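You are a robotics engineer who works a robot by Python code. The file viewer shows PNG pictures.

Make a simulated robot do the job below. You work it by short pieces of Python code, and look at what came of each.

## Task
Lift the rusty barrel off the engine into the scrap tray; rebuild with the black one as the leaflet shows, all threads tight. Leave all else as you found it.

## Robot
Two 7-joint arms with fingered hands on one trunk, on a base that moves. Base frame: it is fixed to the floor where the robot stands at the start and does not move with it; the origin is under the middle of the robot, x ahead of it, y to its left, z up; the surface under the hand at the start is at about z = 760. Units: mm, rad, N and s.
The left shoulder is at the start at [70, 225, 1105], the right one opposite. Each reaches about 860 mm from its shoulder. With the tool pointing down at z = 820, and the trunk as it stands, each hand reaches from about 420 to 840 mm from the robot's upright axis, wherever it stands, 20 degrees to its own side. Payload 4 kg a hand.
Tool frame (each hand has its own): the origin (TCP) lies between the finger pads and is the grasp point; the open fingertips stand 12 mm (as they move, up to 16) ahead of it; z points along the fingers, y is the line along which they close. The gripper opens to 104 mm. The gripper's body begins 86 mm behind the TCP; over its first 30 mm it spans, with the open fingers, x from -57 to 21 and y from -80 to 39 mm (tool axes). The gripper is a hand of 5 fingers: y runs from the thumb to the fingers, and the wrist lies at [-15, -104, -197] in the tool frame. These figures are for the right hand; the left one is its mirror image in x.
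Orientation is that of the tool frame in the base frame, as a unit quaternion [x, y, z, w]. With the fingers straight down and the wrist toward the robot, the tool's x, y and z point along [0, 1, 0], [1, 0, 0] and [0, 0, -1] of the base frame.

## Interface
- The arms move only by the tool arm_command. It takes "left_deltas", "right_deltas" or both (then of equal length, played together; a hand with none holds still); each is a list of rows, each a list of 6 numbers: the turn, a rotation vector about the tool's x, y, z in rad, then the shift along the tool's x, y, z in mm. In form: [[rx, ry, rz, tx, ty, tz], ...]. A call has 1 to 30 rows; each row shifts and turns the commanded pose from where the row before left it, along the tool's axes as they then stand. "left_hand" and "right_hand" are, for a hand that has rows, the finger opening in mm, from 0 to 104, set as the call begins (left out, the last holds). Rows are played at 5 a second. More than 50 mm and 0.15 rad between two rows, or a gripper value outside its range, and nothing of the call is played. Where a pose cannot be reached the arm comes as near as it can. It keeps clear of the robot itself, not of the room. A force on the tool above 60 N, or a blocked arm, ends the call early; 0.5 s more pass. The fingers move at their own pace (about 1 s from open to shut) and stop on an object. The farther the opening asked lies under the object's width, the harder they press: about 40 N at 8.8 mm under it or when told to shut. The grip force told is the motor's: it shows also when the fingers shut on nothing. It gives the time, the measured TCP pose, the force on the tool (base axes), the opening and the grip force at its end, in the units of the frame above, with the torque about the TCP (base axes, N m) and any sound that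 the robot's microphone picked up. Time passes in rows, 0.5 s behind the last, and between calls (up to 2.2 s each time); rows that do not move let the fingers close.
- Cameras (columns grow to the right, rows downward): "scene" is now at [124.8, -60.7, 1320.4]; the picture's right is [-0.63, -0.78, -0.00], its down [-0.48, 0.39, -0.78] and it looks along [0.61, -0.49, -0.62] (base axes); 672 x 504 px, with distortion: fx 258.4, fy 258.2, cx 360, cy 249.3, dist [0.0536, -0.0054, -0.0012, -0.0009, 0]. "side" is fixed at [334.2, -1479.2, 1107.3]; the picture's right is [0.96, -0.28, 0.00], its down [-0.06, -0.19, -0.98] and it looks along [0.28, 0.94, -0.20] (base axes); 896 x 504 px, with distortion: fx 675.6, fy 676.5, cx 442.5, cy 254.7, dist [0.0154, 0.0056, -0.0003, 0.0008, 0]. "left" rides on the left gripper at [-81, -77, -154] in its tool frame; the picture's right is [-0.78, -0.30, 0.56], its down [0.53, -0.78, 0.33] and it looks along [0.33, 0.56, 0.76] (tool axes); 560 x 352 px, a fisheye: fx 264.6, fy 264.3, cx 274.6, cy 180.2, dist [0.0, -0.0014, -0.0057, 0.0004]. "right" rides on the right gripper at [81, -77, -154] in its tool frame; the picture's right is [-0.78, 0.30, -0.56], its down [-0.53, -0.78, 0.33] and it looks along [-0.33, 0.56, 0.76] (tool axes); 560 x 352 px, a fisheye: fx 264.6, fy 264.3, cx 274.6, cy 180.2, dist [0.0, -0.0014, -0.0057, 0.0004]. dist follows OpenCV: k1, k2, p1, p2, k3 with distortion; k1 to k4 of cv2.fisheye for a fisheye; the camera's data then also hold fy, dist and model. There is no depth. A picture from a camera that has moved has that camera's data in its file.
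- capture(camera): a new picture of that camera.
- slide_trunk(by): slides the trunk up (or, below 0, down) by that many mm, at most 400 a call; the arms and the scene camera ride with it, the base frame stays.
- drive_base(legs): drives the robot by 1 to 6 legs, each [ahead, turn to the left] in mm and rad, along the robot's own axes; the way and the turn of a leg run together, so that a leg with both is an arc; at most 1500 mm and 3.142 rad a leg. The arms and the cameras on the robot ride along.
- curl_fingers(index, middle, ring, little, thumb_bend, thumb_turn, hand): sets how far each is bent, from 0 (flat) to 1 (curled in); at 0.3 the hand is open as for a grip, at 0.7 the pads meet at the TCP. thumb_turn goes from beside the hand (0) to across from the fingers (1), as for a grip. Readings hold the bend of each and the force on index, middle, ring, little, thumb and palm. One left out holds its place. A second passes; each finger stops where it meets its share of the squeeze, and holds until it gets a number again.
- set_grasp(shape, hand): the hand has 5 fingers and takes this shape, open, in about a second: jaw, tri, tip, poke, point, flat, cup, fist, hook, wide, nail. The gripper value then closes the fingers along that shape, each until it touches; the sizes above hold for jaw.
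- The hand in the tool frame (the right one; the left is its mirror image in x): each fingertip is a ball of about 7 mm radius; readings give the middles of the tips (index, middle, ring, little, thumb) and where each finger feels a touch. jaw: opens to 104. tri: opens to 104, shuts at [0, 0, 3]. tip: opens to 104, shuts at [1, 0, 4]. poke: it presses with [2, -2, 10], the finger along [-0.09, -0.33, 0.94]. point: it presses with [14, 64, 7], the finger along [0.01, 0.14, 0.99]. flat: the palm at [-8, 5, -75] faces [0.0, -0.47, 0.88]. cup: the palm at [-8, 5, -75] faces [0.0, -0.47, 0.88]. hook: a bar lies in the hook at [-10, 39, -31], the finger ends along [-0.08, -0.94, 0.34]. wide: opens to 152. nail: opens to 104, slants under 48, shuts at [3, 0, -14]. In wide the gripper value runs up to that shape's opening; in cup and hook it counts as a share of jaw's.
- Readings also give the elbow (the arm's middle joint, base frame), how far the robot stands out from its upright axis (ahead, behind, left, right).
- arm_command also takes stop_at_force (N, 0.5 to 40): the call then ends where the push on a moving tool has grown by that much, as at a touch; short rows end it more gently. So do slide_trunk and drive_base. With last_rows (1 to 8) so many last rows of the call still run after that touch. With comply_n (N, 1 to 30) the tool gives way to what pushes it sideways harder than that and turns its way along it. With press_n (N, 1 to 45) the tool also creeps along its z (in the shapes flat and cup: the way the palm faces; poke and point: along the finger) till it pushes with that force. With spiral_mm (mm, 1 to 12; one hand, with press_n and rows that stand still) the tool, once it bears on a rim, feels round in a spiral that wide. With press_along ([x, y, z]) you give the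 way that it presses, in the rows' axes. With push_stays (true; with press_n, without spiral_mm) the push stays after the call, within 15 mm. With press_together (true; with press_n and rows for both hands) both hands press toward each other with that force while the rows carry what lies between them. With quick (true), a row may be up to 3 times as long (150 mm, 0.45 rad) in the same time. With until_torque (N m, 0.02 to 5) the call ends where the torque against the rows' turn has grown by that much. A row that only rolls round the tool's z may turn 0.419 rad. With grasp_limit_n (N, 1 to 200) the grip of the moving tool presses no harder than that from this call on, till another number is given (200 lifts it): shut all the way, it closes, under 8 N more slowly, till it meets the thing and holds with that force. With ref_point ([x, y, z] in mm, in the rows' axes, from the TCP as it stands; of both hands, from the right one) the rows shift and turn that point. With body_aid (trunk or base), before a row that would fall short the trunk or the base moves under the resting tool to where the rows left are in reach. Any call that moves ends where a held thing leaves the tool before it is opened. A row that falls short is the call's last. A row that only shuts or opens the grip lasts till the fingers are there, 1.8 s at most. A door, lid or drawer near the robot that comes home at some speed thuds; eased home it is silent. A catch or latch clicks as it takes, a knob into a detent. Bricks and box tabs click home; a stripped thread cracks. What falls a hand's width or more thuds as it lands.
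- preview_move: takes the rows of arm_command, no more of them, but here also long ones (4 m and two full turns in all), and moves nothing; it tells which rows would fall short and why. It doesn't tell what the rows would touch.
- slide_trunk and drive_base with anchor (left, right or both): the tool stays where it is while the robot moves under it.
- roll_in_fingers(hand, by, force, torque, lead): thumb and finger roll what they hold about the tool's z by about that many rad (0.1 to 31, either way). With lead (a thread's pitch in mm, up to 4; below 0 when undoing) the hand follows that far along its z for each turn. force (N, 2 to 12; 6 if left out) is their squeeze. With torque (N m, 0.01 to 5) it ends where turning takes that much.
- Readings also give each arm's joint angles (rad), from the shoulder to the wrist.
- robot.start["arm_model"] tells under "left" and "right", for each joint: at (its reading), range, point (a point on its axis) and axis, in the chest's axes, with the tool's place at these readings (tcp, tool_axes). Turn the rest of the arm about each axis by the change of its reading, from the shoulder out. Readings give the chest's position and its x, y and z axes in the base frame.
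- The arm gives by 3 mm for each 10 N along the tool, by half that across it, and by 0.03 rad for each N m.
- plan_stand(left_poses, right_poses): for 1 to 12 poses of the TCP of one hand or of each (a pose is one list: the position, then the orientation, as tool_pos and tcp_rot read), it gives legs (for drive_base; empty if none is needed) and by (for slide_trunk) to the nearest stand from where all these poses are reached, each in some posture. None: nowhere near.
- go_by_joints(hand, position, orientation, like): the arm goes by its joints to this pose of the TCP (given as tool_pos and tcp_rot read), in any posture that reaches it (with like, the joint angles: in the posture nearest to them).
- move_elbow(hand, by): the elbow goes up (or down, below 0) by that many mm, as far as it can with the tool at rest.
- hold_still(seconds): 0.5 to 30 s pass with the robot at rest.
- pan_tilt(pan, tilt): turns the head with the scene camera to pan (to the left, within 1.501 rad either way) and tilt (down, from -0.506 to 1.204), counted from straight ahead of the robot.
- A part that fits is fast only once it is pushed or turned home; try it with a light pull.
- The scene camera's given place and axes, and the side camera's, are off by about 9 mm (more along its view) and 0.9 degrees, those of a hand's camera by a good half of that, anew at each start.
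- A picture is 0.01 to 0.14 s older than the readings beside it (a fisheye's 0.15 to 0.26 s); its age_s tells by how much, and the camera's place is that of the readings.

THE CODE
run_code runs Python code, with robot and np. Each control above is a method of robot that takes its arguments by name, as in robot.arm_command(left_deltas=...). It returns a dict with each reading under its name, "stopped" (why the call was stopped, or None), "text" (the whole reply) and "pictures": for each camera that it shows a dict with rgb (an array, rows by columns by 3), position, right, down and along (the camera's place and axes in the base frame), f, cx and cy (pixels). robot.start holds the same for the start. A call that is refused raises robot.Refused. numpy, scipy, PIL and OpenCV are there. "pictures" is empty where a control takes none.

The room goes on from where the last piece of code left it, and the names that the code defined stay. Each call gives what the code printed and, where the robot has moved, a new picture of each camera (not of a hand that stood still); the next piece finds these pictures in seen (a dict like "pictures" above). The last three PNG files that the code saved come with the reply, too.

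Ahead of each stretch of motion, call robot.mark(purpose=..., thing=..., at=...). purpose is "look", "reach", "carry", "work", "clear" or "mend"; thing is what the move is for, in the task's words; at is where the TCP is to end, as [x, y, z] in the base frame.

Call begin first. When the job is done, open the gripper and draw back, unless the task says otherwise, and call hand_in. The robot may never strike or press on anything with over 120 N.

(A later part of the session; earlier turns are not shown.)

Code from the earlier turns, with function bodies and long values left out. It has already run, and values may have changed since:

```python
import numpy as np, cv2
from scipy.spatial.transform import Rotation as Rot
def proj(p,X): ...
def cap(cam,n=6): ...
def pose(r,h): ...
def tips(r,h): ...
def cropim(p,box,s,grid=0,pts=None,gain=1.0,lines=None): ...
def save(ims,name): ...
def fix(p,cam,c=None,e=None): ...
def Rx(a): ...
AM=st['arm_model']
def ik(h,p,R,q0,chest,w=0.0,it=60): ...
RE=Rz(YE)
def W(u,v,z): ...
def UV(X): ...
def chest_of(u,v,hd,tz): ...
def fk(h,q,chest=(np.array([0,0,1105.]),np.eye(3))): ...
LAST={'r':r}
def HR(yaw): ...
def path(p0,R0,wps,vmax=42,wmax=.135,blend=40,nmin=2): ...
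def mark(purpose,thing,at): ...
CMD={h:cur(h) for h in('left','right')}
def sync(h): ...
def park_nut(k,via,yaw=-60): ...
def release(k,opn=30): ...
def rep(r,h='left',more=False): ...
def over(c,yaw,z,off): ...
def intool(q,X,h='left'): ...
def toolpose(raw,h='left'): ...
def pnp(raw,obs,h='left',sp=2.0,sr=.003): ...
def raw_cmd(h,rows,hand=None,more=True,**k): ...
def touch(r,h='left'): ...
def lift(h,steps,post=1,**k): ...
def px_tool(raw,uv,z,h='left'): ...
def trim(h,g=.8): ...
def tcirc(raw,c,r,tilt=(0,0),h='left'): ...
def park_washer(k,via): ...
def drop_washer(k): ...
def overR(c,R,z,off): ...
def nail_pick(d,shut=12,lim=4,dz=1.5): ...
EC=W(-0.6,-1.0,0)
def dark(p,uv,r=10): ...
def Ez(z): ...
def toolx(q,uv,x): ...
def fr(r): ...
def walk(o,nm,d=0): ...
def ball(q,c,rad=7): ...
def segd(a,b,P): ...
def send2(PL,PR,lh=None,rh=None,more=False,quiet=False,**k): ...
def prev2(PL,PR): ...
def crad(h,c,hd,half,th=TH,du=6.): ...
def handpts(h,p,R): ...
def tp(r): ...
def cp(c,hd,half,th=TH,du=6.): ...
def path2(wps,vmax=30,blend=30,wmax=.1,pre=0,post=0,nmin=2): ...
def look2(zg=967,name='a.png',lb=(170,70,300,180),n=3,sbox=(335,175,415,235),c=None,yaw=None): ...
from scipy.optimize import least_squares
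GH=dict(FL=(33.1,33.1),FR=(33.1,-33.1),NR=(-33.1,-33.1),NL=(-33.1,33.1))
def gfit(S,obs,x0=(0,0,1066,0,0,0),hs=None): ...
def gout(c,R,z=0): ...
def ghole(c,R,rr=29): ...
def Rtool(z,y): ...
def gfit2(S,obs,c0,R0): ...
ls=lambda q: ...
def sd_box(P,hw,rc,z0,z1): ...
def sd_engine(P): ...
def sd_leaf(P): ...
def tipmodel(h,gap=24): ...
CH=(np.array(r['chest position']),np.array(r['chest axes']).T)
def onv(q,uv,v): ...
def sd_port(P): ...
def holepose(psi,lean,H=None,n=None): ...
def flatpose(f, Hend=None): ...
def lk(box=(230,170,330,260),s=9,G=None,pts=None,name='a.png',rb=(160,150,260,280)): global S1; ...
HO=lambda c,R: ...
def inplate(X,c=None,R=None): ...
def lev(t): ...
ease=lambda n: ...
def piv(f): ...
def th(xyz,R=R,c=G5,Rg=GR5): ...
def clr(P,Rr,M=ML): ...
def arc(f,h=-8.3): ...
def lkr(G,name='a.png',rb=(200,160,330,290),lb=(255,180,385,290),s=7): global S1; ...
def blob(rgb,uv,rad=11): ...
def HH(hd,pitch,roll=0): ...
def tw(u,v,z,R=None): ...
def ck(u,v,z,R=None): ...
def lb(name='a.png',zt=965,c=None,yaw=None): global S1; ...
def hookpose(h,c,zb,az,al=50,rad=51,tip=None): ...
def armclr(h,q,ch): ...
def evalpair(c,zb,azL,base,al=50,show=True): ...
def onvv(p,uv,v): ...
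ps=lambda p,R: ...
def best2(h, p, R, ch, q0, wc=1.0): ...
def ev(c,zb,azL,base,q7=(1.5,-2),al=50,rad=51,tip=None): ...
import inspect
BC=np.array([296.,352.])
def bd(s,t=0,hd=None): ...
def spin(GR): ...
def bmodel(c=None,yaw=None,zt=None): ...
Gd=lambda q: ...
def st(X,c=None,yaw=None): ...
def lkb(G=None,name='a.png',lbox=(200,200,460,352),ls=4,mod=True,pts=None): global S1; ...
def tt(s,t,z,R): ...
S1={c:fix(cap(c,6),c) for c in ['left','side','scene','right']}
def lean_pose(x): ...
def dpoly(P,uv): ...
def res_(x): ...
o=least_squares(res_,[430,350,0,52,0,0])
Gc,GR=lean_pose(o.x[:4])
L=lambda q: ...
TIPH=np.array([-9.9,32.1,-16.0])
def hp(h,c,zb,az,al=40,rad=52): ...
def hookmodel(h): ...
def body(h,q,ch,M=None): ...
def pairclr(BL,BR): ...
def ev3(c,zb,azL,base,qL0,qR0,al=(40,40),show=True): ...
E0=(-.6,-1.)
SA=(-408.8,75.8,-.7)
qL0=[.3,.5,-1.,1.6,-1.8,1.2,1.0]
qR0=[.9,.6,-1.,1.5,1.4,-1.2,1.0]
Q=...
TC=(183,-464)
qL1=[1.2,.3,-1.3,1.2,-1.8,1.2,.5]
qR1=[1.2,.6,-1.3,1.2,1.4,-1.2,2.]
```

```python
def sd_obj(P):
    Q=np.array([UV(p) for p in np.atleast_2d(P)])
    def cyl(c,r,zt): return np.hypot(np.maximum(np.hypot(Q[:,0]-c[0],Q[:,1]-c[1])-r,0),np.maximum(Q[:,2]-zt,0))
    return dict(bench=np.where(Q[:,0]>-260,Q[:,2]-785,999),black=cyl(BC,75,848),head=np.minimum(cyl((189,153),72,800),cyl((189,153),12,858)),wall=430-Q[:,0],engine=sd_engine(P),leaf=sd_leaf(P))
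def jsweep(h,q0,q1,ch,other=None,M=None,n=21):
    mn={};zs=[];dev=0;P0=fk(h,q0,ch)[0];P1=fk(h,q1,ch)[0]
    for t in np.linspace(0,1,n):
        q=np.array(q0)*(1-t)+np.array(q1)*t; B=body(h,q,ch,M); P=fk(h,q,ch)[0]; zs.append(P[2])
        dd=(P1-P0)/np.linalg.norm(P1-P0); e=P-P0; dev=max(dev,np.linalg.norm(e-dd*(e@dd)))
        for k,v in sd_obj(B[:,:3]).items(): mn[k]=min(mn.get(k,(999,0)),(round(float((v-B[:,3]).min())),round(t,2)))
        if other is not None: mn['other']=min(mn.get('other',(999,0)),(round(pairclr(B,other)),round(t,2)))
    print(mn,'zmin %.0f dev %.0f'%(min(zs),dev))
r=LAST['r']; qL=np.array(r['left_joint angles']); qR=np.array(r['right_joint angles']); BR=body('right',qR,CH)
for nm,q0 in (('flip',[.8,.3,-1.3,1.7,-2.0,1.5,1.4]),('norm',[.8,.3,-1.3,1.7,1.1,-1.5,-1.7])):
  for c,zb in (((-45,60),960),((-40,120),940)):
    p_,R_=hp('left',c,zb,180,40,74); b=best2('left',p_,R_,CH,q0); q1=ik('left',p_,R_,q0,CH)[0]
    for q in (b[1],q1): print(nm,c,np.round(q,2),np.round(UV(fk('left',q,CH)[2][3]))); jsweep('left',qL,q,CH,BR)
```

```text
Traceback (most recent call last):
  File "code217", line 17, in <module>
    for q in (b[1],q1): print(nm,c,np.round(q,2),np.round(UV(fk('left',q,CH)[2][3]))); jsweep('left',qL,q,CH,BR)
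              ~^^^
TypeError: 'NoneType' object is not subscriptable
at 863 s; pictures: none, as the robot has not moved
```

```python
for nm,q0 in (('flip',[1.1,.1,-1.7,1.7,-2.1,1.5,1.7]),('norm',[1.1,.1,-1.7,1.7,1.04,-1.5,-1.44])):
  for c,zb in (((-20,40),940),((-10,120),930)):
    p_,R_=hp('left',c,zb,180,40,74); q1,e1,e2,_=ik('left',p_,R_,q0,CH,it=100); b=best2('left',p_,R_,CH,q1)
    print(nm,c,'err %.1f'%e1)
    for q in ([] if b is None else [b[1]])+[q1]: print('  ',np.round(q,2),np.round(UV(fk('left',q,CH)[2][3]))); jsweep('left',qL,q,CH,BR)
```

```text
flip (-20, 40) err 112.1
   [ 0.08  0.29 -2.55  2.27 -2.84  1.99  2.71] [ 235.   51. 1007.]
{'bench': (114, np.float64(1.0)), 'black': (224, np.float64(1.0)), 'head': (122, np.float64(1.0)), 'wall': (-416, np.float64(0.0)), 'engine': (-17, np.float64(1.0)), 'leaf': (-12, np.float64(0.9)), 'other': (-27, np.float64(0.35))} zmin 878 dev 478
flip (-10, 120) err 145.5
   [ 0.23  0.52 -2.55  2.49 -2.84  1.99  2.62] [ 276.  120. 1039.]
{'bench': (115, np.float64(0.0)), 'black': (190, np.float64(1.0)), 'head': (137, np.float64(0.8)), 'wall': (-416, np.float64(0.0)), 'engine': (-31, np.float64(1.0)), 'leaf': (29, np.float64(0.75)), 'other': (-18, np.float64(0.35))} zmin 878 dev 474
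norm (-20, 40) err 0.0
   [-0.74  1.11 -2.11  2.07 -1.2  -1.56 -0.85] [ 111.  256. 1214.]
{'bench': (-113, np.float64(0.55)), 'black': (209, np.float64(0.35)), 'head': (92, np.float64(0.55)), 'wall': (-416, np.float64(0.0)), 'engine': (-56, np.float64(0.7)), 'leaf': (17, np.float64(0.65)), 'other': (181, np.float64(0.2))} zmin 672 dev 340
   [-0.43  0.97 -2.52  2.07 -1.07 -1.77 -0.76] [ 131.  233. 1154.]
{'bench': (-90, np.float64(0.55)), 'black': (203, np.float64(0.45)), 'head': (114, np.float64(0.35)), 'wall': (-416, np.float64(0.0)), 'engine': (-42, np.float64(0.75)), 'leaf': (-1, np.float64(0.65)), 'other': (140, np.float64(0.2))} zmin 692 dev 370
norm (-10, 120) err 0.0
   [-0.72  1.32 -2.06  2.   -1.28 -1.39 -0.65] [ 155.  282. 1259.]
{'bench': (-142, np.float64(0.55)), 'black': (201, np.float64(0.35)), 'head': (36, np.float64(0.55)), 'wall': (-416, np.float64(0.0)), 'engine': (-60, np.float64(0.7)), 'leaf': (95, np.float64(0.6)), 'other': (191, np.float64(0.0))} zmin 650 dev 335
   [-0.37  1.23 -2.5   2.   -1.2  -1.53 -0.6 ] [ 169.  274. 1219.]
{'bench': (-135, np.float64(0.55)), 'black': (193, np.float64(0.4)), 'head': (55, np.float64(0.6)), 'wall': (-416, np.float64(0.0)), 'engine': (-61, np.float64(0.75)), 'leaf': (76, np.float64(0.6)), 'other': (167, np.float64(0.2))} zmin 657 dev 358
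at 863 s; pictures: none, as the robot has not moved
```

```python
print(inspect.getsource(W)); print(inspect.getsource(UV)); print(EC, CH[0], E0, W(-.6,-1,0))
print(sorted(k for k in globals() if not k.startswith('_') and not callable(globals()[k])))
```

```text
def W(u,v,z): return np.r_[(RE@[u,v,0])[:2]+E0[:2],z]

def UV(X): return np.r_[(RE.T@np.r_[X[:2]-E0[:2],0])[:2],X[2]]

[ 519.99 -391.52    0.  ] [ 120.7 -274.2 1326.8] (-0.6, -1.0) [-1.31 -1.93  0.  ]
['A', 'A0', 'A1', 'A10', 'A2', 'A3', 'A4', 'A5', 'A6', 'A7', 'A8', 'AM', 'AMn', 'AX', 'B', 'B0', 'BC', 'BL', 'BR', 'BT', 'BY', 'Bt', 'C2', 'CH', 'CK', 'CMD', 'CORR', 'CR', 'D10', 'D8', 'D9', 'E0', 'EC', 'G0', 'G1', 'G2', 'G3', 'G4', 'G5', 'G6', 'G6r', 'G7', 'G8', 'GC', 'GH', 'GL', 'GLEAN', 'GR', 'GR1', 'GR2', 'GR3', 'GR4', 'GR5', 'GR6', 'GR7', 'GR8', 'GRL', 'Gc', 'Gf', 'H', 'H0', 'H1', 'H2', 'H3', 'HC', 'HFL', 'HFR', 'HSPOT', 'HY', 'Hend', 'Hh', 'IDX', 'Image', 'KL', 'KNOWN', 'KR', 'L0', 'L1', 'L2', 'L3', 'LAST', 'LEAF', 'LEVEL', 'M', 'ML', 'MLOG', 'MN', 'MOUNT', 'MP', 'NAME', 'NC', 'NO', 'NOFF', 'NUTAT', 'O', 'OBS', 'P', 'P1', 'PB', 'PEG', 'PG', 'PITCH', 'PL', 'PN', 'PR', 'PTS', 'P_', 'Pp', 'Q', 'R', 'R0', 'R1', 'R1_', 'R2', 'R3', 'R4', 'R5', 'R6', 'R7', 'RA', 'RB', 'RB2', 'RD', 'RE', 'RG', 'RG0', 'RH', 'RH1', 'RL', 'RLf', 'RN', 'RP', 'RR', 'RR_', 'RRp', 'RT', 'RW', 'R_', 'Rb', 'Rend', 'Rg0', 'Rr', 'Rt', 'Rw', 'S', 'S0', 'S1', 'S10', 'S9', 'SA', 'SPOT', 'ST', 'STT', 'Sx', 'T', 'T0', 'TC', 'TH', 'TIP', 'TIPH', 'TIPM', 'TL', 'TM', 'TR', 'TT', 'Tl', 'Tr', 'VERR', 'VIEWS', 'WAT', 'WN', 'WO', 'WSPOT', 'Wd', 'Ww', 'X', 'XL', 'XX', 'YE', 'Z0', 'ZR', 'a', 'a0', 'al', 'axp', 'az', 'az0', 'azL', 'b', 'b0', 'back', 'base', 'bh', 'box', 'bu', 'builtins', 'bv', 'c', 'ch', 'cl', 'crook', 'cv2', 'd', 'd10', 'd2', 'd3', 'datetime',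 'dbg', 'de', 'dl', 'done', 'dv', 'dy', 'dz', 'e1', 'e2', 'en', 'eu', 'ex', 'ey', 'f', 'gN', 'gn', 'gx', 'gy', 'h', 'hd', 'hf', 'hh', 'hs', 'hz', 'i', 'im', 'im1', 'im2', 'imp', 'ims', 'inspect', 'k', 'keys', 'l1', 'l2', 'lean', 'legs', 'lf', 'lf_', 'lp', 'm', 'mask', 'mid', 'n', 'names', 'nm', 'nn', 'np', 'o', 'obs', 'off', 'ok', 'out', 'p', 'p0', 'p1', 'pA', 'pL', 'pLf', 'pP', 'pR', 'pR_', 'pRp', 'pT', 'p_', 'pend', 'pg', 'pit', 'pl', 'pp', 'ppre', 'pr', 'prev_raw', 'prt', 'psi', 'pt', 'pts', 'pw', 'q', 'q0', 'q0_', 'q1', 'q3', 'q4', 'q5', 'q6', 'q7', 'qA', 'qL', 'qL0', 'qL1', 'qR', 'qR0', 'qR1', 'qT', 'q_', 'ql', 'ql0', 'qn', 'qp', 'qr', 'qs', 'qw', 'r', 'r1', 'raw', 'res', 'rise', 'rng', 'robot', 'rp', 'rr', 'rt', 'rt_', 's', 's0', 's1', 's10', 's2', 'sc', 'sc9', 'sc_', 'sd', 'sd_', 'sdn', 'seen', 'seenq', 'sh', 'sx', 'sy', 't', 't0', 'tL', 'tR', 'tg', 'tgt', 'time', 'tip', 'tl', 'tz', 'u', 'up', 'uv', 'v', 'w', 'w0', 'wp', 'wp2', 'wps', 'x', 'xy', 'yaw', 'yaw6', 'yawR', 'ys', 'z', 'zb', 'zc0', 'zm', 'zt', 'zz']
at 863 s; pictures: none, as the robot has not moved
```

```python
E0=np.r_[EC[:2]-(RE@[-.6,-1,0])[:2],0]; print(E0,W(-408.8,75.8,0),CH[0],UV(pose(LAST['r'],'left')[0]))
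ENG=(-.6,-1.)
BR=body('right',qR,CH)
for nm,q0 in (('flip',[1.1,.1,-1.7,1.7,-2.1,1.5,1.7]),('norm',[1.1,.1,-1.7,1.7,1.04,-1.5,-1.44])):
  for c,zb in (((-20,40),940),((-10,120),930)):
    p_,R_=hp('left',c,zb,180,40,74); q1,e1,e2,_=ik('left',p_,R_,q0,CH,it=100); b=best2('left',p_,R_,CH,q1)
    print(nm,c,'err %.1f'%e1)
    for q in ([] if b is None else [b[1]])+[q1]: print('  ',np.round(q,2),np.round(UV(fk('left',q,CH)[2][3]))); jsweep('left',qL,q,CH,BR)
```

```text
[ 520.69 -390.6     0.  ] [ 122.68 -270.39    0.  ] [ 120.7 -274.2 1326.8] [247.83 300.51 877.9 ]
flip (-20, 40) err 0.0
   [ 1.27  0.18 -1.76  2.02 -2.    1.51  1.9 ] [ -25.  333. 1225.]
{'bench': (115, np.float64(0.0)), 'black': (55, np.float64(0.0)), 'head': (109, np.float64(0.05)), 'wall': (98, np.float64(0.2)), 'engine': (26, np.float64(1.0)), 'leaf': (142, np.float64(1.0)), 'other': (-24, np.float64(0.5))} zmin 878 dev 429
   [ 1.15  0.2  -1.66  2.02 -2.06  1.62  1.85] [ -38.  338. 1193.]
{'bench': (115, np.float64(0.0)), 'black': (55, np.float64(0.0)), 'head': (108, np.float64(0.05)), 'wall': (100, np.float64(0.2)), 'engine': (26, np.float64(1.0)), 'leaf': (141, np.float64(1.0)), 'other': (-24, np.float64(0.55))} zmin 878 dev 419
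flip (-10, 120) err 0.0
   [ 1.16  0.46 -1.69  2.17 -2.09  1.54  1.75] [ -58.  423. 1204.]
{'bench': (115, np.float64(0.0)), 'black': (55, np.float64(0.0)), 'head': (110, np.float64(0.05)), 'wall': (102, np.float64(0.2)), 'engine': (50, np.float64(1.0)), 'leaf': (183, np.float64(0.6)), 'other': (-9, np.float64(0.6))} zmin 878 dev 424
   [ 1.16  0.46 -1.69  2.17 -2.09  1.54  1.75] [ -58.  423. 1204.]
{'bench': (115, np.float64(0.0)), 'black': (55, np.float64(0.0)), 'head': (110, np.float64(0.05)), 'wall': (102, np.float64(0.2)), 'engine': (50, np.float64(1.0)), 'leaf': (183, np.float64(0.6)), 'other': (-9, np.float64(0.6))} zmin 878 dev 424
norm (-20, 40) err 0.0
   [ 1.48  0.12 -1.94  2.02  1.27 -1.29 -1.16] [ -10.  314. 1291.]
{'bench': (115, np.float64(0.0)), 'black': (55, np.float64(0.0)), 'head': (113, np.float64(0.0)), 'wall': (117, np.float64(0.1)), 'engine': (26, np.float64(1.0)), 'leaf': (100, np.float64(0.85)), 'other': (-42, np.float64(0.45))} zmin 878 dev 344
   [ 1.15  0.2  -1.66  2.02  1.08 -1.62 -1.3 ] [ -38.  338. 1193.]
{'bench': (115, np.float64(0.0)), 'black': (55, np.float64(0.0)), 'head': (113, np.float64(0.0)), 'wall': (125, np.float64(0.1)), 'engine': (26, np.float64(1.0)), 'leaf': (88, np.float64(0.7)), 'other': (-41, np.float64(0.45))} zmin 878 dev 297
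norm (-10, 120) err 0.0
   [ 1.16  0.46 -1.69  2.17  1.05 -1.54 -1.39] [ -58.  423. 1204.]
{'bench': (115, np.float64(0.0)), 'black': (55, np.float64(0.0)), 'head': (113, np.float64(0.0)), 'wall': (125, np.float64(0.1)), 'engine': (36, np.float64(0.95)), 'leaf': (81, np.float64(0.65)), 'other': (-39, np.float64(0.5))} zmin 878 dev 317
   [ 1.16  0.46 -1.69  2.17  1.05 -1.54 -1.39] [ -58.  423. 1204.]
{'bench': (115, np.float64(0.0)), 'black': (55, np.float64(0.0)), 'head': (113, np.float64(0.0)), 'wall': (125, np.float64(0.1)), 'engine': (36, np.float64(0.95)), 'leaf': (81, np.float64(0.65)), 'other': (-39, np.float64(0.5))} zmin 878 dev 317
at 863 s; pictures: none, as the robot has not moved
```

```python
sync('left'); sync('right')
def simrows(h,P,q,ch,other=None,M=None,show=True,every=1):
    q=np.array(q,float); mn={}; Qs=[]; lo,hi=np.array(AM[h]['range']).T; emax=0; mm=9
    for i,(p_,R_) in enumerate(P):
        q,e1,e2,_=ik(h,p_,R_,q,ch,it=30); Qs.append(q); emax=max(emax,e1); mm=min(mm,(q-lo).min(),(hi-q).min()); B=body(h,q,ch,M)
        for k,v in sd_obj(B[:,:3]).items(): mn[k]=min(mn.get(k,(999,0)),(round(float((v-B[:,3]).min())),i))
        if other is not None: mn['other']=min(mn.get('other',(999,0)),(round(pairclr(B,other[min(i,len(other)-1)])),i))
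    if show: print(h,mn,'err %.1f margin %.2f'%(emax,mm),np.round(q,2))
    return Qs
wl=[(W(170,290,960),HH(-35,58)),(W(30,200,1000),HH(-105,95)),(W(-60,70,985),HH(-165,122)),hp('left',(-.6,4),905,180,40,82)]
PL=path(*CMD['left'],wl,vmax=42,wmax=.145,blend=70)
wr=[(W(25,-3,1065),HR(60)@Rx(10)),(W(70,-1,1010),HR(12)@Rx(30)),hp('right',ENG,905,0,40,82)]
PR=path(*CMD['right'],wr,vmax=22,wmax=.075,blend=40)
print(len(PL),len(PR), UV(wl[-1][0]),UV(wr[-1][0]), Rot.from_matrix(HH(-180,130).T@wl[-1][1]).magnitude(),Rot.from_matrix((HR(0)@Rx(40)).T@wr[-1][1]).magnitude())
QR=simrows('right',PR,qR,CH); QL=simrows('left',PL,qL,CH,[body('right',q,CH) for q in QR])
```

```text
26 27 [-47.73  13.9  940.38] [ 46.53   8.9  940.38] 2.3725301515728556e-16 1.0484327134030475e-17
right {'bench': (121, 26), 'black': (282, 26), 'head': (132, 26), 'wall': (275, 20), 'engine': (12, 26), 'leaf': (74, 26)} err 0.0 margin 0.32 [ 0.94  0.37 -1.2   1.52  1.03 -1.67  1.01]
left {'bench': (121, 25), 'black': (62, 0), 'head': (120, 0), 'wall': (151, 0), 'engine': (6, 19), 'leaf': (103, 25), 'other': (9, 19)} err 0.0 margin 0.02 [ 1.94 -0.38 -2.44  1.84  1.7  -0.56 -1.12]
at 863 s; pictures: none, as the robot has not moved
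```

```python
wl=[(W(170,290,960),HH(-35,58)),(W(10,215,1000),HH(-105,95)),(W(-85,95,985),HH(-168,124)),hp('left',(-.6,0),905,180,40,88)]
PL=path(*CMD['left'],wl,vmax=42,wmax=.145,blend=70)
wr=[(W(25,-3,1065),HR(60)@Rx(10)),(W(70,-1,1010),HR(12)@Rx(30)),hp('right',ENG,905,0,40,84)]
PR=path(*CMD['right'],wr,vmax=24,wmax=.085,blend=40)
print(len(PL),len(PR))
QR=simrows('right',PR,qR,CH); QL=simrows('left',PL,qL,CH,[body('right',q,CH) for q in QR])
prev2(PL,PR)
```

```text
26 24
right {'bench': (121, 23), 'black': (281, 23), 'head': (131, 23), 'wall': (274, 18), 'engine': (14, 23), 'leaf': (74, 23)} err 0.0 margin 0.32 [ 0.94  0.37 -1.2   1.52  1.03 -1.67  1.01]
left {'bench': (121, 25), 'black': (63, 0), 'head': (120, 0), 'wall': (151, 0), 'engine': (18, 25), 'leaf': (99, 25), 'other': (50, 18)} err 0.0 margin 0.02 [ 1.93 -0.38 -2.42  1.84  1.68 -0.58 -1.09]
26 every row is in reach
left fingertips at the last pose, as now bent (base frame): [[438.0, -370.0, 913.0], [440.0, -380.0, 979.0], [435.0, -395.0, 988.0], [431.0, -406.0, 993.0], [500.0, -377.0, 967.0]]
right fingertips at the last pose, as now bent (base frame): [[608.0, -384.0, 930.0], [605.0, -402.0, 923.0], [602.0, -420.0, 932.0], [601.0, -439.0, 949.0], [640.0, -346.0, 940.0]]
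at 863 s; pictures: scene, side
```

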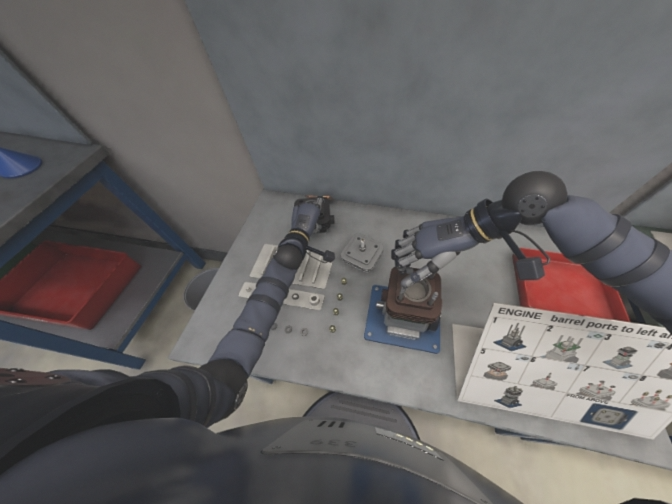

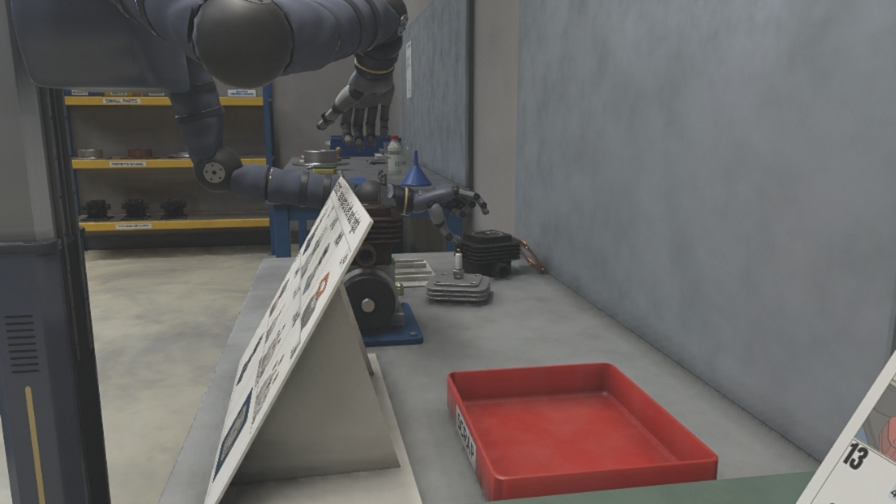

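```python
mark('reach','rusty barrel',PL[-1][0])
r=robot.set_grasp(shape='hook',hand='left'); rep(r,'left',True)
r=send2(PL,PR,more=True,grasp_limit_n=200)
print(r['left_fingertips'],r['right_fingertips'])
```

```text
t 864.9 left uvz [247.83 300.51 878.  ] rpy [ -6.55 -45.61   0.69] F [ 0.13 -0.29 -0.5 ] M [-0.01  0.01  0.04] gap 40.1 grip 0.0 stop: None
    ff [0.0, 0.0, 0.0, 0.1, 0.1, 0.0] tips [-7.0, 35.0, -15.2] [-49.3, 49.5, -41.8] q [0.143, 0.105, -0.042, 1.285, 2.716, -0.026, -2.606] elbow [-269.11  330.76 1003.5 ] chest z 1326.1 []
t 870.8 left uvz [-55.72   9.94 939.4 ] rpy [   5.24   39.43 -177.94] F [-0.51  0.04  0.9 ] M [0.02 0.04 0.  ] gap 39.6 grip 0.1 stop: None
    ff [0.0, 0.1, 0.1, 0.0, 0.1, 0.0] tips [-8.4, 33.0, -16.9] [-49.3, 49.5, -41.8] q [1.468, -0.03, -2.03, 1.85, 1.283, -1.189, -1.154] elbow [ -12.86  265.09 1282.6 ] chest z 1326.5 ['of: [0.873, -3.84]', 'f: [1.571, -2.094]']
t 870.8 right uvz [ 48.96   9.53 940.7 ] rpy [ 5.16 39.61  1.78] F [ 1.06 -0.49  0.5 ] M [-0.01  0.01  0.01] gap 39.9 grip 0.1 stop: None
    ff [0.1, 0.0, 0.1, 0.0, 0.1, 0.0] tips [8.3, 33.3, -16.1] [49.0, 47.7, -41.0] q [0.937, 0.367, -1.19, 1.52, 1.019, -1.674, 1.007] elbow [ -89.52 -259.8  1146.8 ] chest z 1326.5 ['of: [0.873, -3.84]', 'f: [1.571, -2.094]']
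[[-8.4, 33.0, -16.9], [10.1, 35.9, -10.8], [28.0, 32.1, -15.8], [45.8, 21.1, -30.9], [-49.3, 49.5, -41.8]] [[8.3, 33.3, -16.1], [-9.6, 36.4, -10.6], [-28.1, 30.9, -16.0], [-46.9, 21.8, -30.1], [49.0, 47.7, -41.0]]
at 871 s; pictures: scene, right, left, side
```

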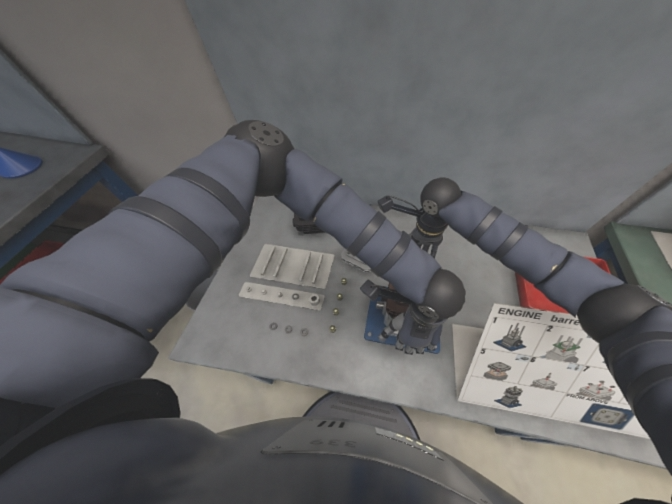

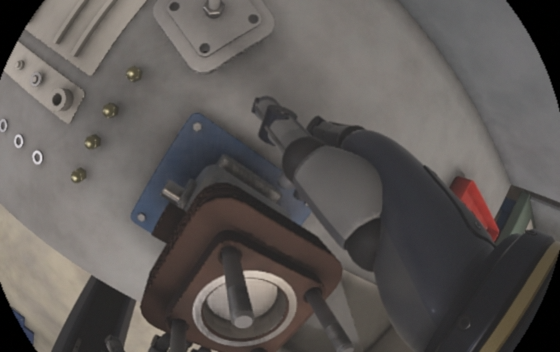

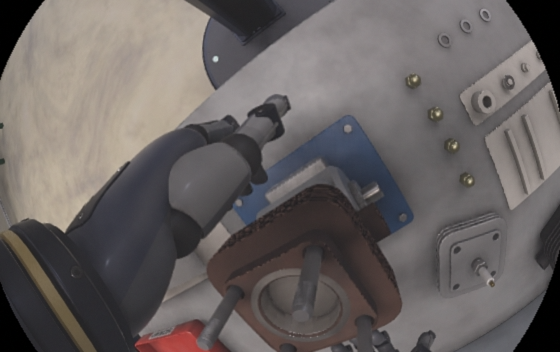

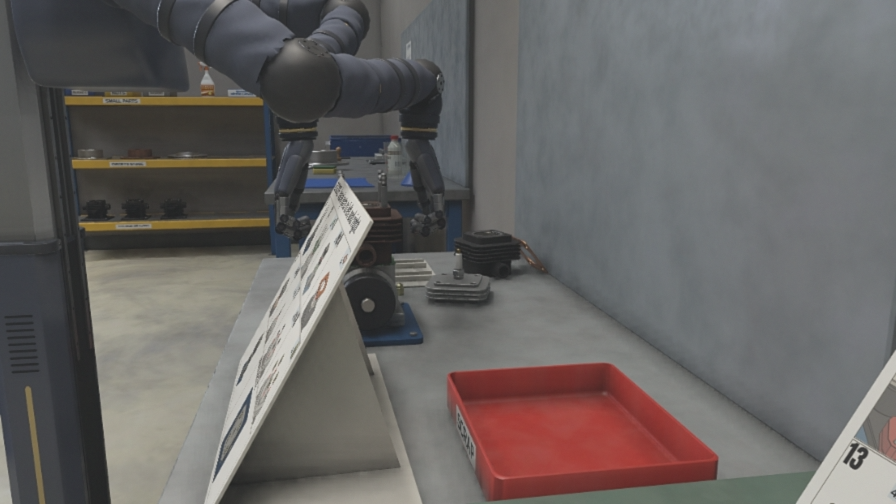

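```python
for h in ('left','right'):
    r=robot.curl_fingers(little=.35,hand=h); LAST['r']=r; print(h,r[h+'_fingertips'],[l for l in r['text'].split('\n') if 'bend' in l and l.startswith(h)])
def lk2(c=None,zb=878,yaw=0,name='a.png',sbox=(260,130,460,270),ss=6,mod=True):
    global S1
    c=ENG if c is None else c
    S1={k:fix(cap(k,3),k) for k in ['left','right','side']}
    T=np.vstack([tips(LAST['r'],h) for h in ('left','right')]); M=bmodel(np.array(c),yaw,zb+87) if mod else []
    save([cropim(S1['left'],(170,130,450,352),3,20,proj(S1['left'],T),1.5,[proj(S1['left'],l) for l in M]),cropim(S1['right'],(110,130,390,352),3,20,proj(S1['right'],T),1.5,[proj(S1['right'],l) for l in M])],name)
    save([cropim(S1['side'],sbox,ss,10,proj(S1['side'],T),1.5)],'b.png')
    for h in ('left','right'): print(h,[list(np.round(UV(t),1)) for t in tips(LAST['r'],h)])
np.set_printoptions(legacy='1.25')
lk2()
```

```text
left [[-8.4, 33.0, -16.9], [10.1, 35.9, -10.8], [28.0, 32.1, -15.8], [44.4, 23.1, -15.8], [-49.3, 49.5, -41.8]] ['left_bend: [0.6, 0.53, 0.58, 0.61, 0.75, 0.13]']
right [[8.3, 33.3, -16.1], [-9.6, 36.4, -10.6], [-28.1, 30.9, -16.0], [-44.0, 23.7, -15.3], [49.0, 47.7, -41.0]] ['right_bend: [0.59, 0.53, 0.58, 0.6, 0.74, 0.14]']
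left [[-92.0, 17.8, 931.5], [-90.3, -0.7, 925.0], [-90.5, -18.6, 931.3], [-100.7, -37.1, 920.3], [-120.7, 58.6, 940.1]]
right [[85.0, 17.4, 931.6], [83.8, -0.5, 925.4], [83.1, -19.0, 933.1], [77.1, -34.9, 937.2], [112.0, 58.2, 941.4]]
at 873 s; pictures: scene, right, left, side, a.png, b.png
```

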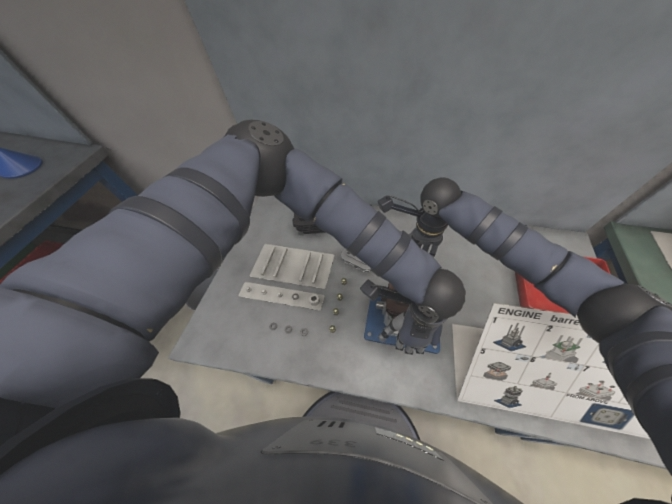

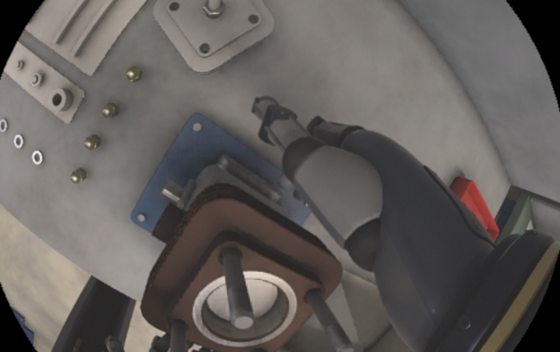

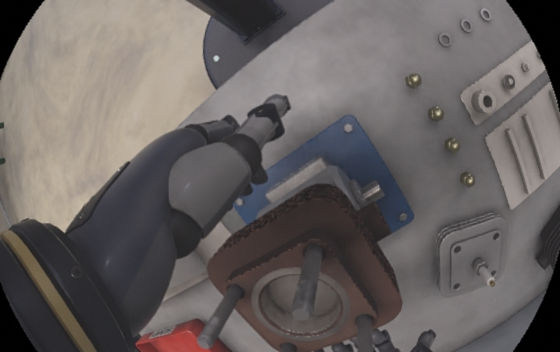

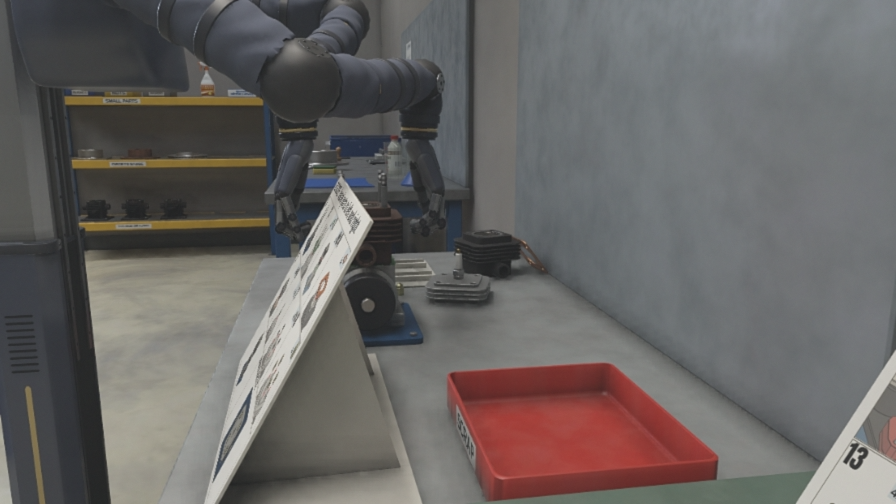

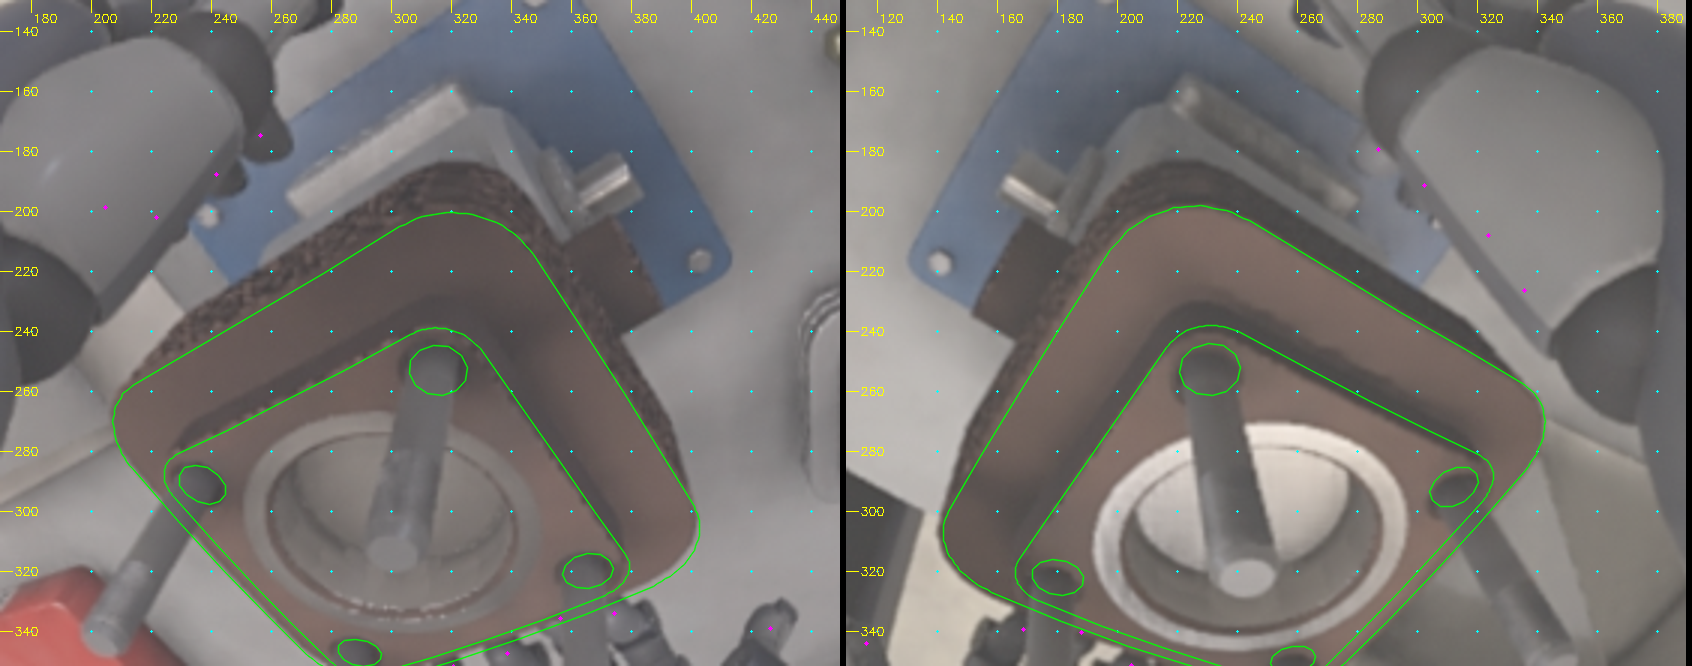

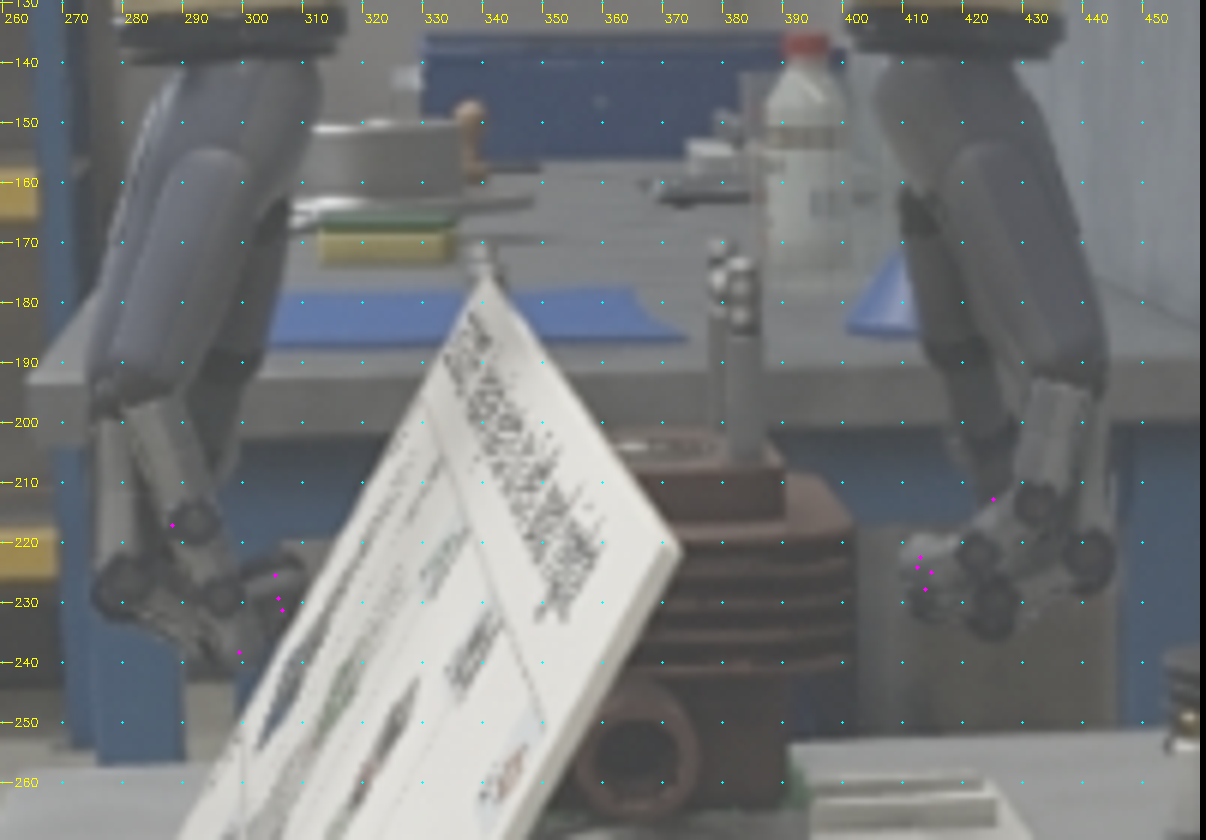

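```python
def hh(c,zb,az=180,rad=(52,52),al=(40,40)): return hp('left',c,zb,az,al[0],rad[0]),hp('right',c,zb,az+180,al[1],rad[1])
def ff(r=None):
    r=r or LAST['r']; print('  ffL',r['left_finger forces'],'ffR',r['right_finger forces'])
    for h in ('left','right'): print('  ',h,[list(np.round(UV(t),1)) for t in tips(r,h)[:4]])
wps=[hh(ENG,876,rad=(76,76)),hh(ENG,874,rad=(55,55))]
PL,PR=path2(wps,vmax=5,blend=8,post=1)
mark('reach','rusty barrel',PL[-1][0])
r=send2(PL,PR,stop_at_force=4); ff(); lk2()
```

```text
t 876.3 left uvz [-21.3    9.82 908.4 ] rpy [   5.28   39.45 -177.84] F [ 0.25 -0.48 -1.2 ] M [0.01 0.01 0.  ] gap 36.2 grip 0.1 stop: None
t 876.3 right uvz [ 20.95   8.95 908.5 ] rpy [ 4.94 39.48  1.7 ] F [-0.02  0.2  -0.5 ] M [ 0.04 -0.06  0.01] gap 35.7 grip 0.1 stop: None
  ffL [0.0, 0.0, 0.0, 0.1, 0.1, 0.0] ffR [0.0, 0.0, 0.1, 0.0, 0.0, 0.0]
   left [[-57.5, 18.1, 900.3], [-55.8, -0.4, 893.8], [-56.0, -18.3, 900.0], [-70.4, -37.2, 888.5]]
   right [[56.9, 17.2, 899.6], [55.7, -0.7, 893.4], [54.9, -19.2, 901.2], [68.1, -38.1, 888.9]]
left [[-57.5, 18.1, 900.3], [-55.8, -0.4, 893.8], [-56.0, -18.3, 900.0], [-70.4, -37.2, 888.5], [-86.3, 58.8, 908.8]]
right [[56.9, 17.2, 899.6], [55.7, -0.7, 893.4], [54.9, -19.2, 901.2], [68.1, -38.1, 888.9], [83.8, 57.9, 909.4]]
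at 876 s; pictures: scene, right, left, side, a.png, b.png
```

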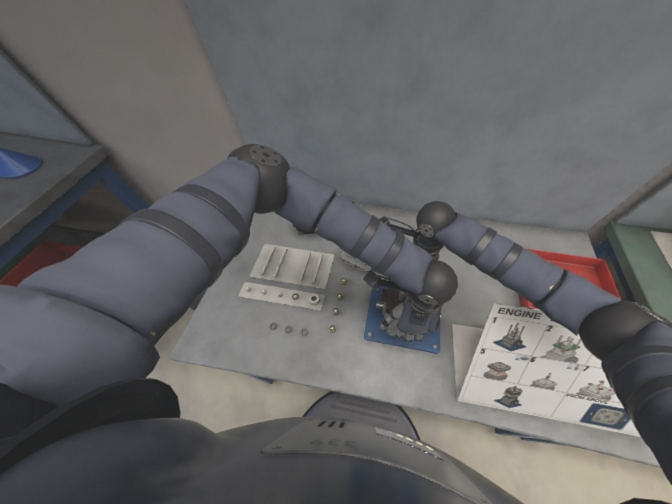

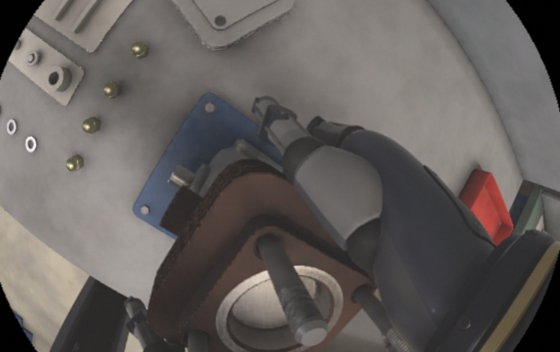

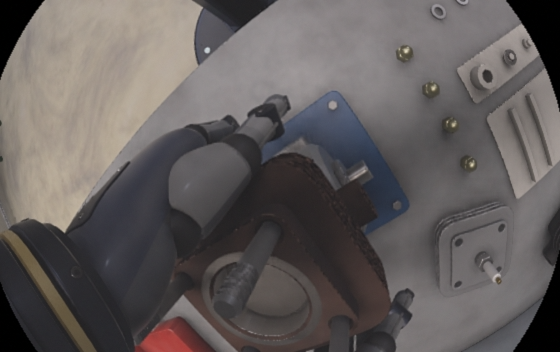

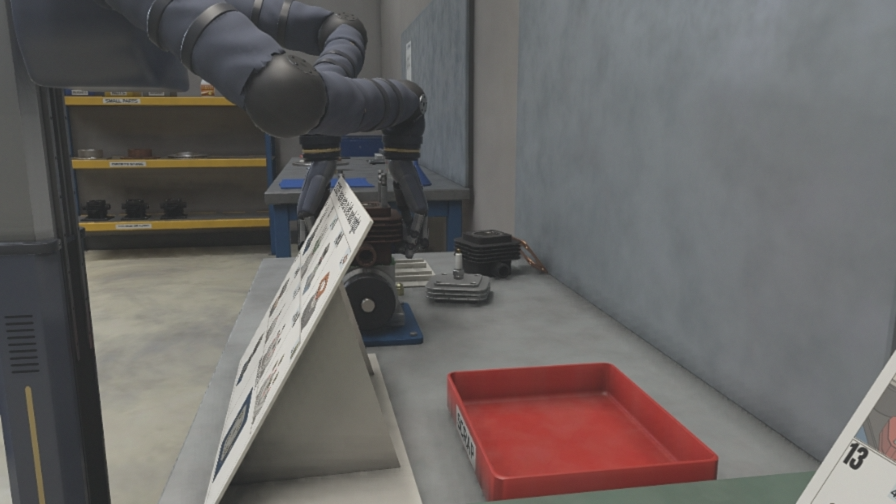

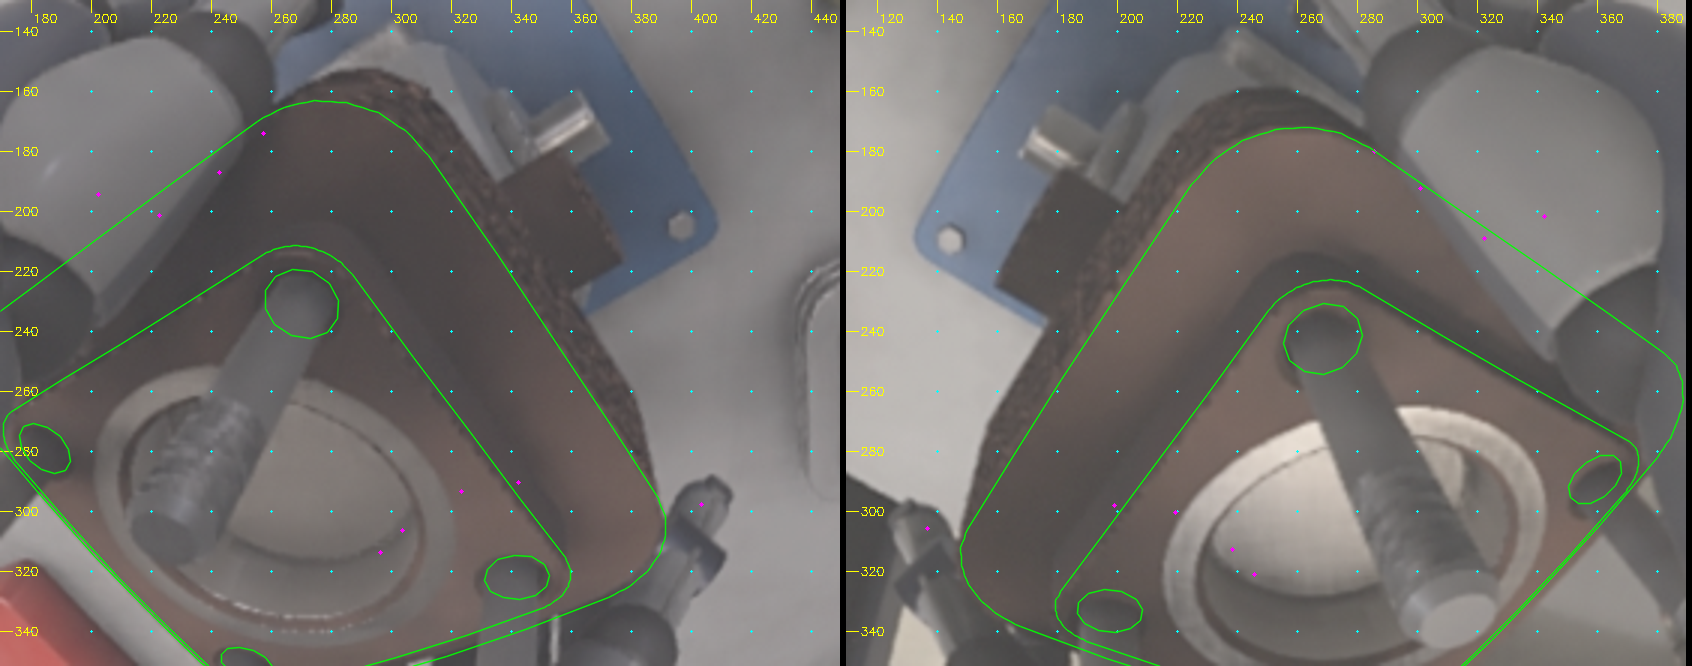

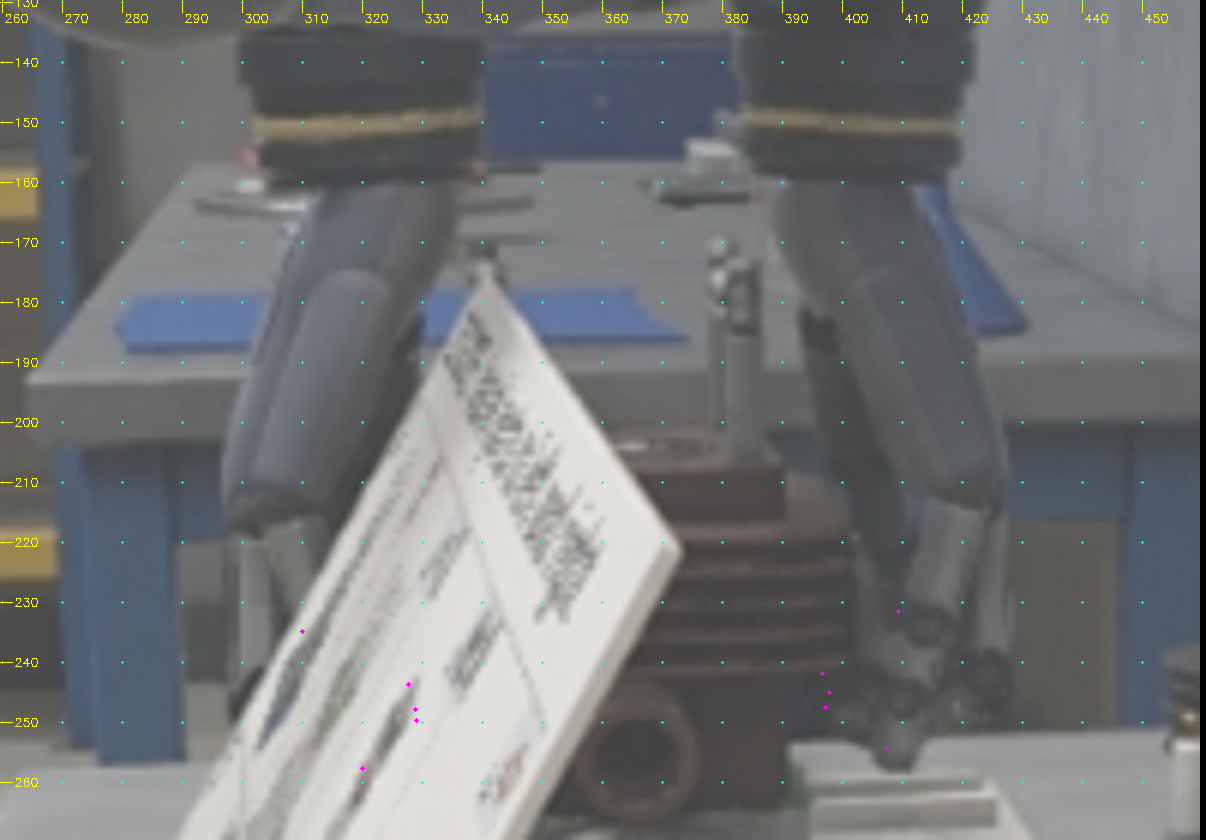

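```python
PL,PR=path2([hh(ENG,875,rad=(50,50))],vmax=2.5,post=1)
mark('reach','rusty barrel',PL[-1][0])
r=send2(PL,PR,stop_at_force=4); ff()
if not r['stopped']:
    PL,PR=path2([hh(ENG,900,rad=(50,50))],vmax=3,post=2)
    mark('carry','rusty barrel',PL[-1][0])
    r=send2(PL,PR,stop_at_force=25); ff()
lk2(zb=890)
```

```text
t 877.5 left uvz [-17.43  10.35 909.1 ] rpy [   5.28   39.45 -177.84] F [-2.47 -0.37  0.2 ] M [ 0.02 -0.02  0.  ] gap 36.2 grip 1.5 stop: None
t 877.5 right uvz [ 15.97   8.5  908.5 ] rpy [ 5.12 39.64  1.68] F [ 0.51 -0.04  0.9 ] M [-0.02  0.05 -0.01] gap 35.8 grip 0.0 stop: None
  ffL [0.0, 0.1, 1.3, 0.0, 1.6, 0.1] ffR [0.0, 0.0, 0.0, 0.1, 1.2, 0.0]
   left [[-53.6, 18.6, 901.0], [-51.9, 0.1, 894.5], [-52.1, -17.8, 900.7], [-66.5, -36.7, 889.2]]
   right [[51.9, 16.7, 899.5], [50.7, -1.2, 893.3], [49.9, -19.7, 901.0], [63.0, -38.6, 888.7]]
t 878.9 left uvz [-16.27   9.87 916.  ] rpy [   5.32   39.53 -177.99] F [ 0.03 -0.3  -0.1 ] M [ 0.01 -0.01 -0.06] gap 36.2 grip 0.6 stop: stopped in row 5 (left hand): the held thing left the tool; the commanded pose is now the measured one
t 878.9 right uvz [ 15.22   8.01 914.2 ] rpy [ 5.   39.65  1.81] F [0.2  0.02 0.8 ] M [0.02 0.03 0.03] gap 35.8 grip 0.1 stop: stopped in row 5 (left hand): the held thing left the tool; the commanded pose is now the measured one
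  ffL [0.0, 0.0, 0.8, 0.1, 0.0, 0.1] ffR [0.0, 0.1, 0.1, 0.0, 0.0, 0.0]
   left [[-51.4, 17.6, 907.2], [-50.7, -0.3, 901.3], [-51.6, -18.5, 908.4], [-65.5, -37.0, 896.1]]
   right [[51.1, 16.3, 905.2], [50.0, -1.6, 899.0], [49.2, -20.1, 906.7], [62.4, -39.0, 894.5]]
left [[-51.4, 17.6, 907.2], [-50.7, -0.3, 901.3], [-51.6, -18.5, 908.4], [-65.5, -37.0, 896.1], [-81.1, 59.1, 916.3]]
right [[51.1, 16.3, 905.2], [50.0, -1.6, 899.0], [49.2, -20.1, 906.7], [62.4, -39.0, 894.5], [78.1, 57.1, 914.9]]
at 879 s; pictures: scene, right, left, side, a.png, b.png
```

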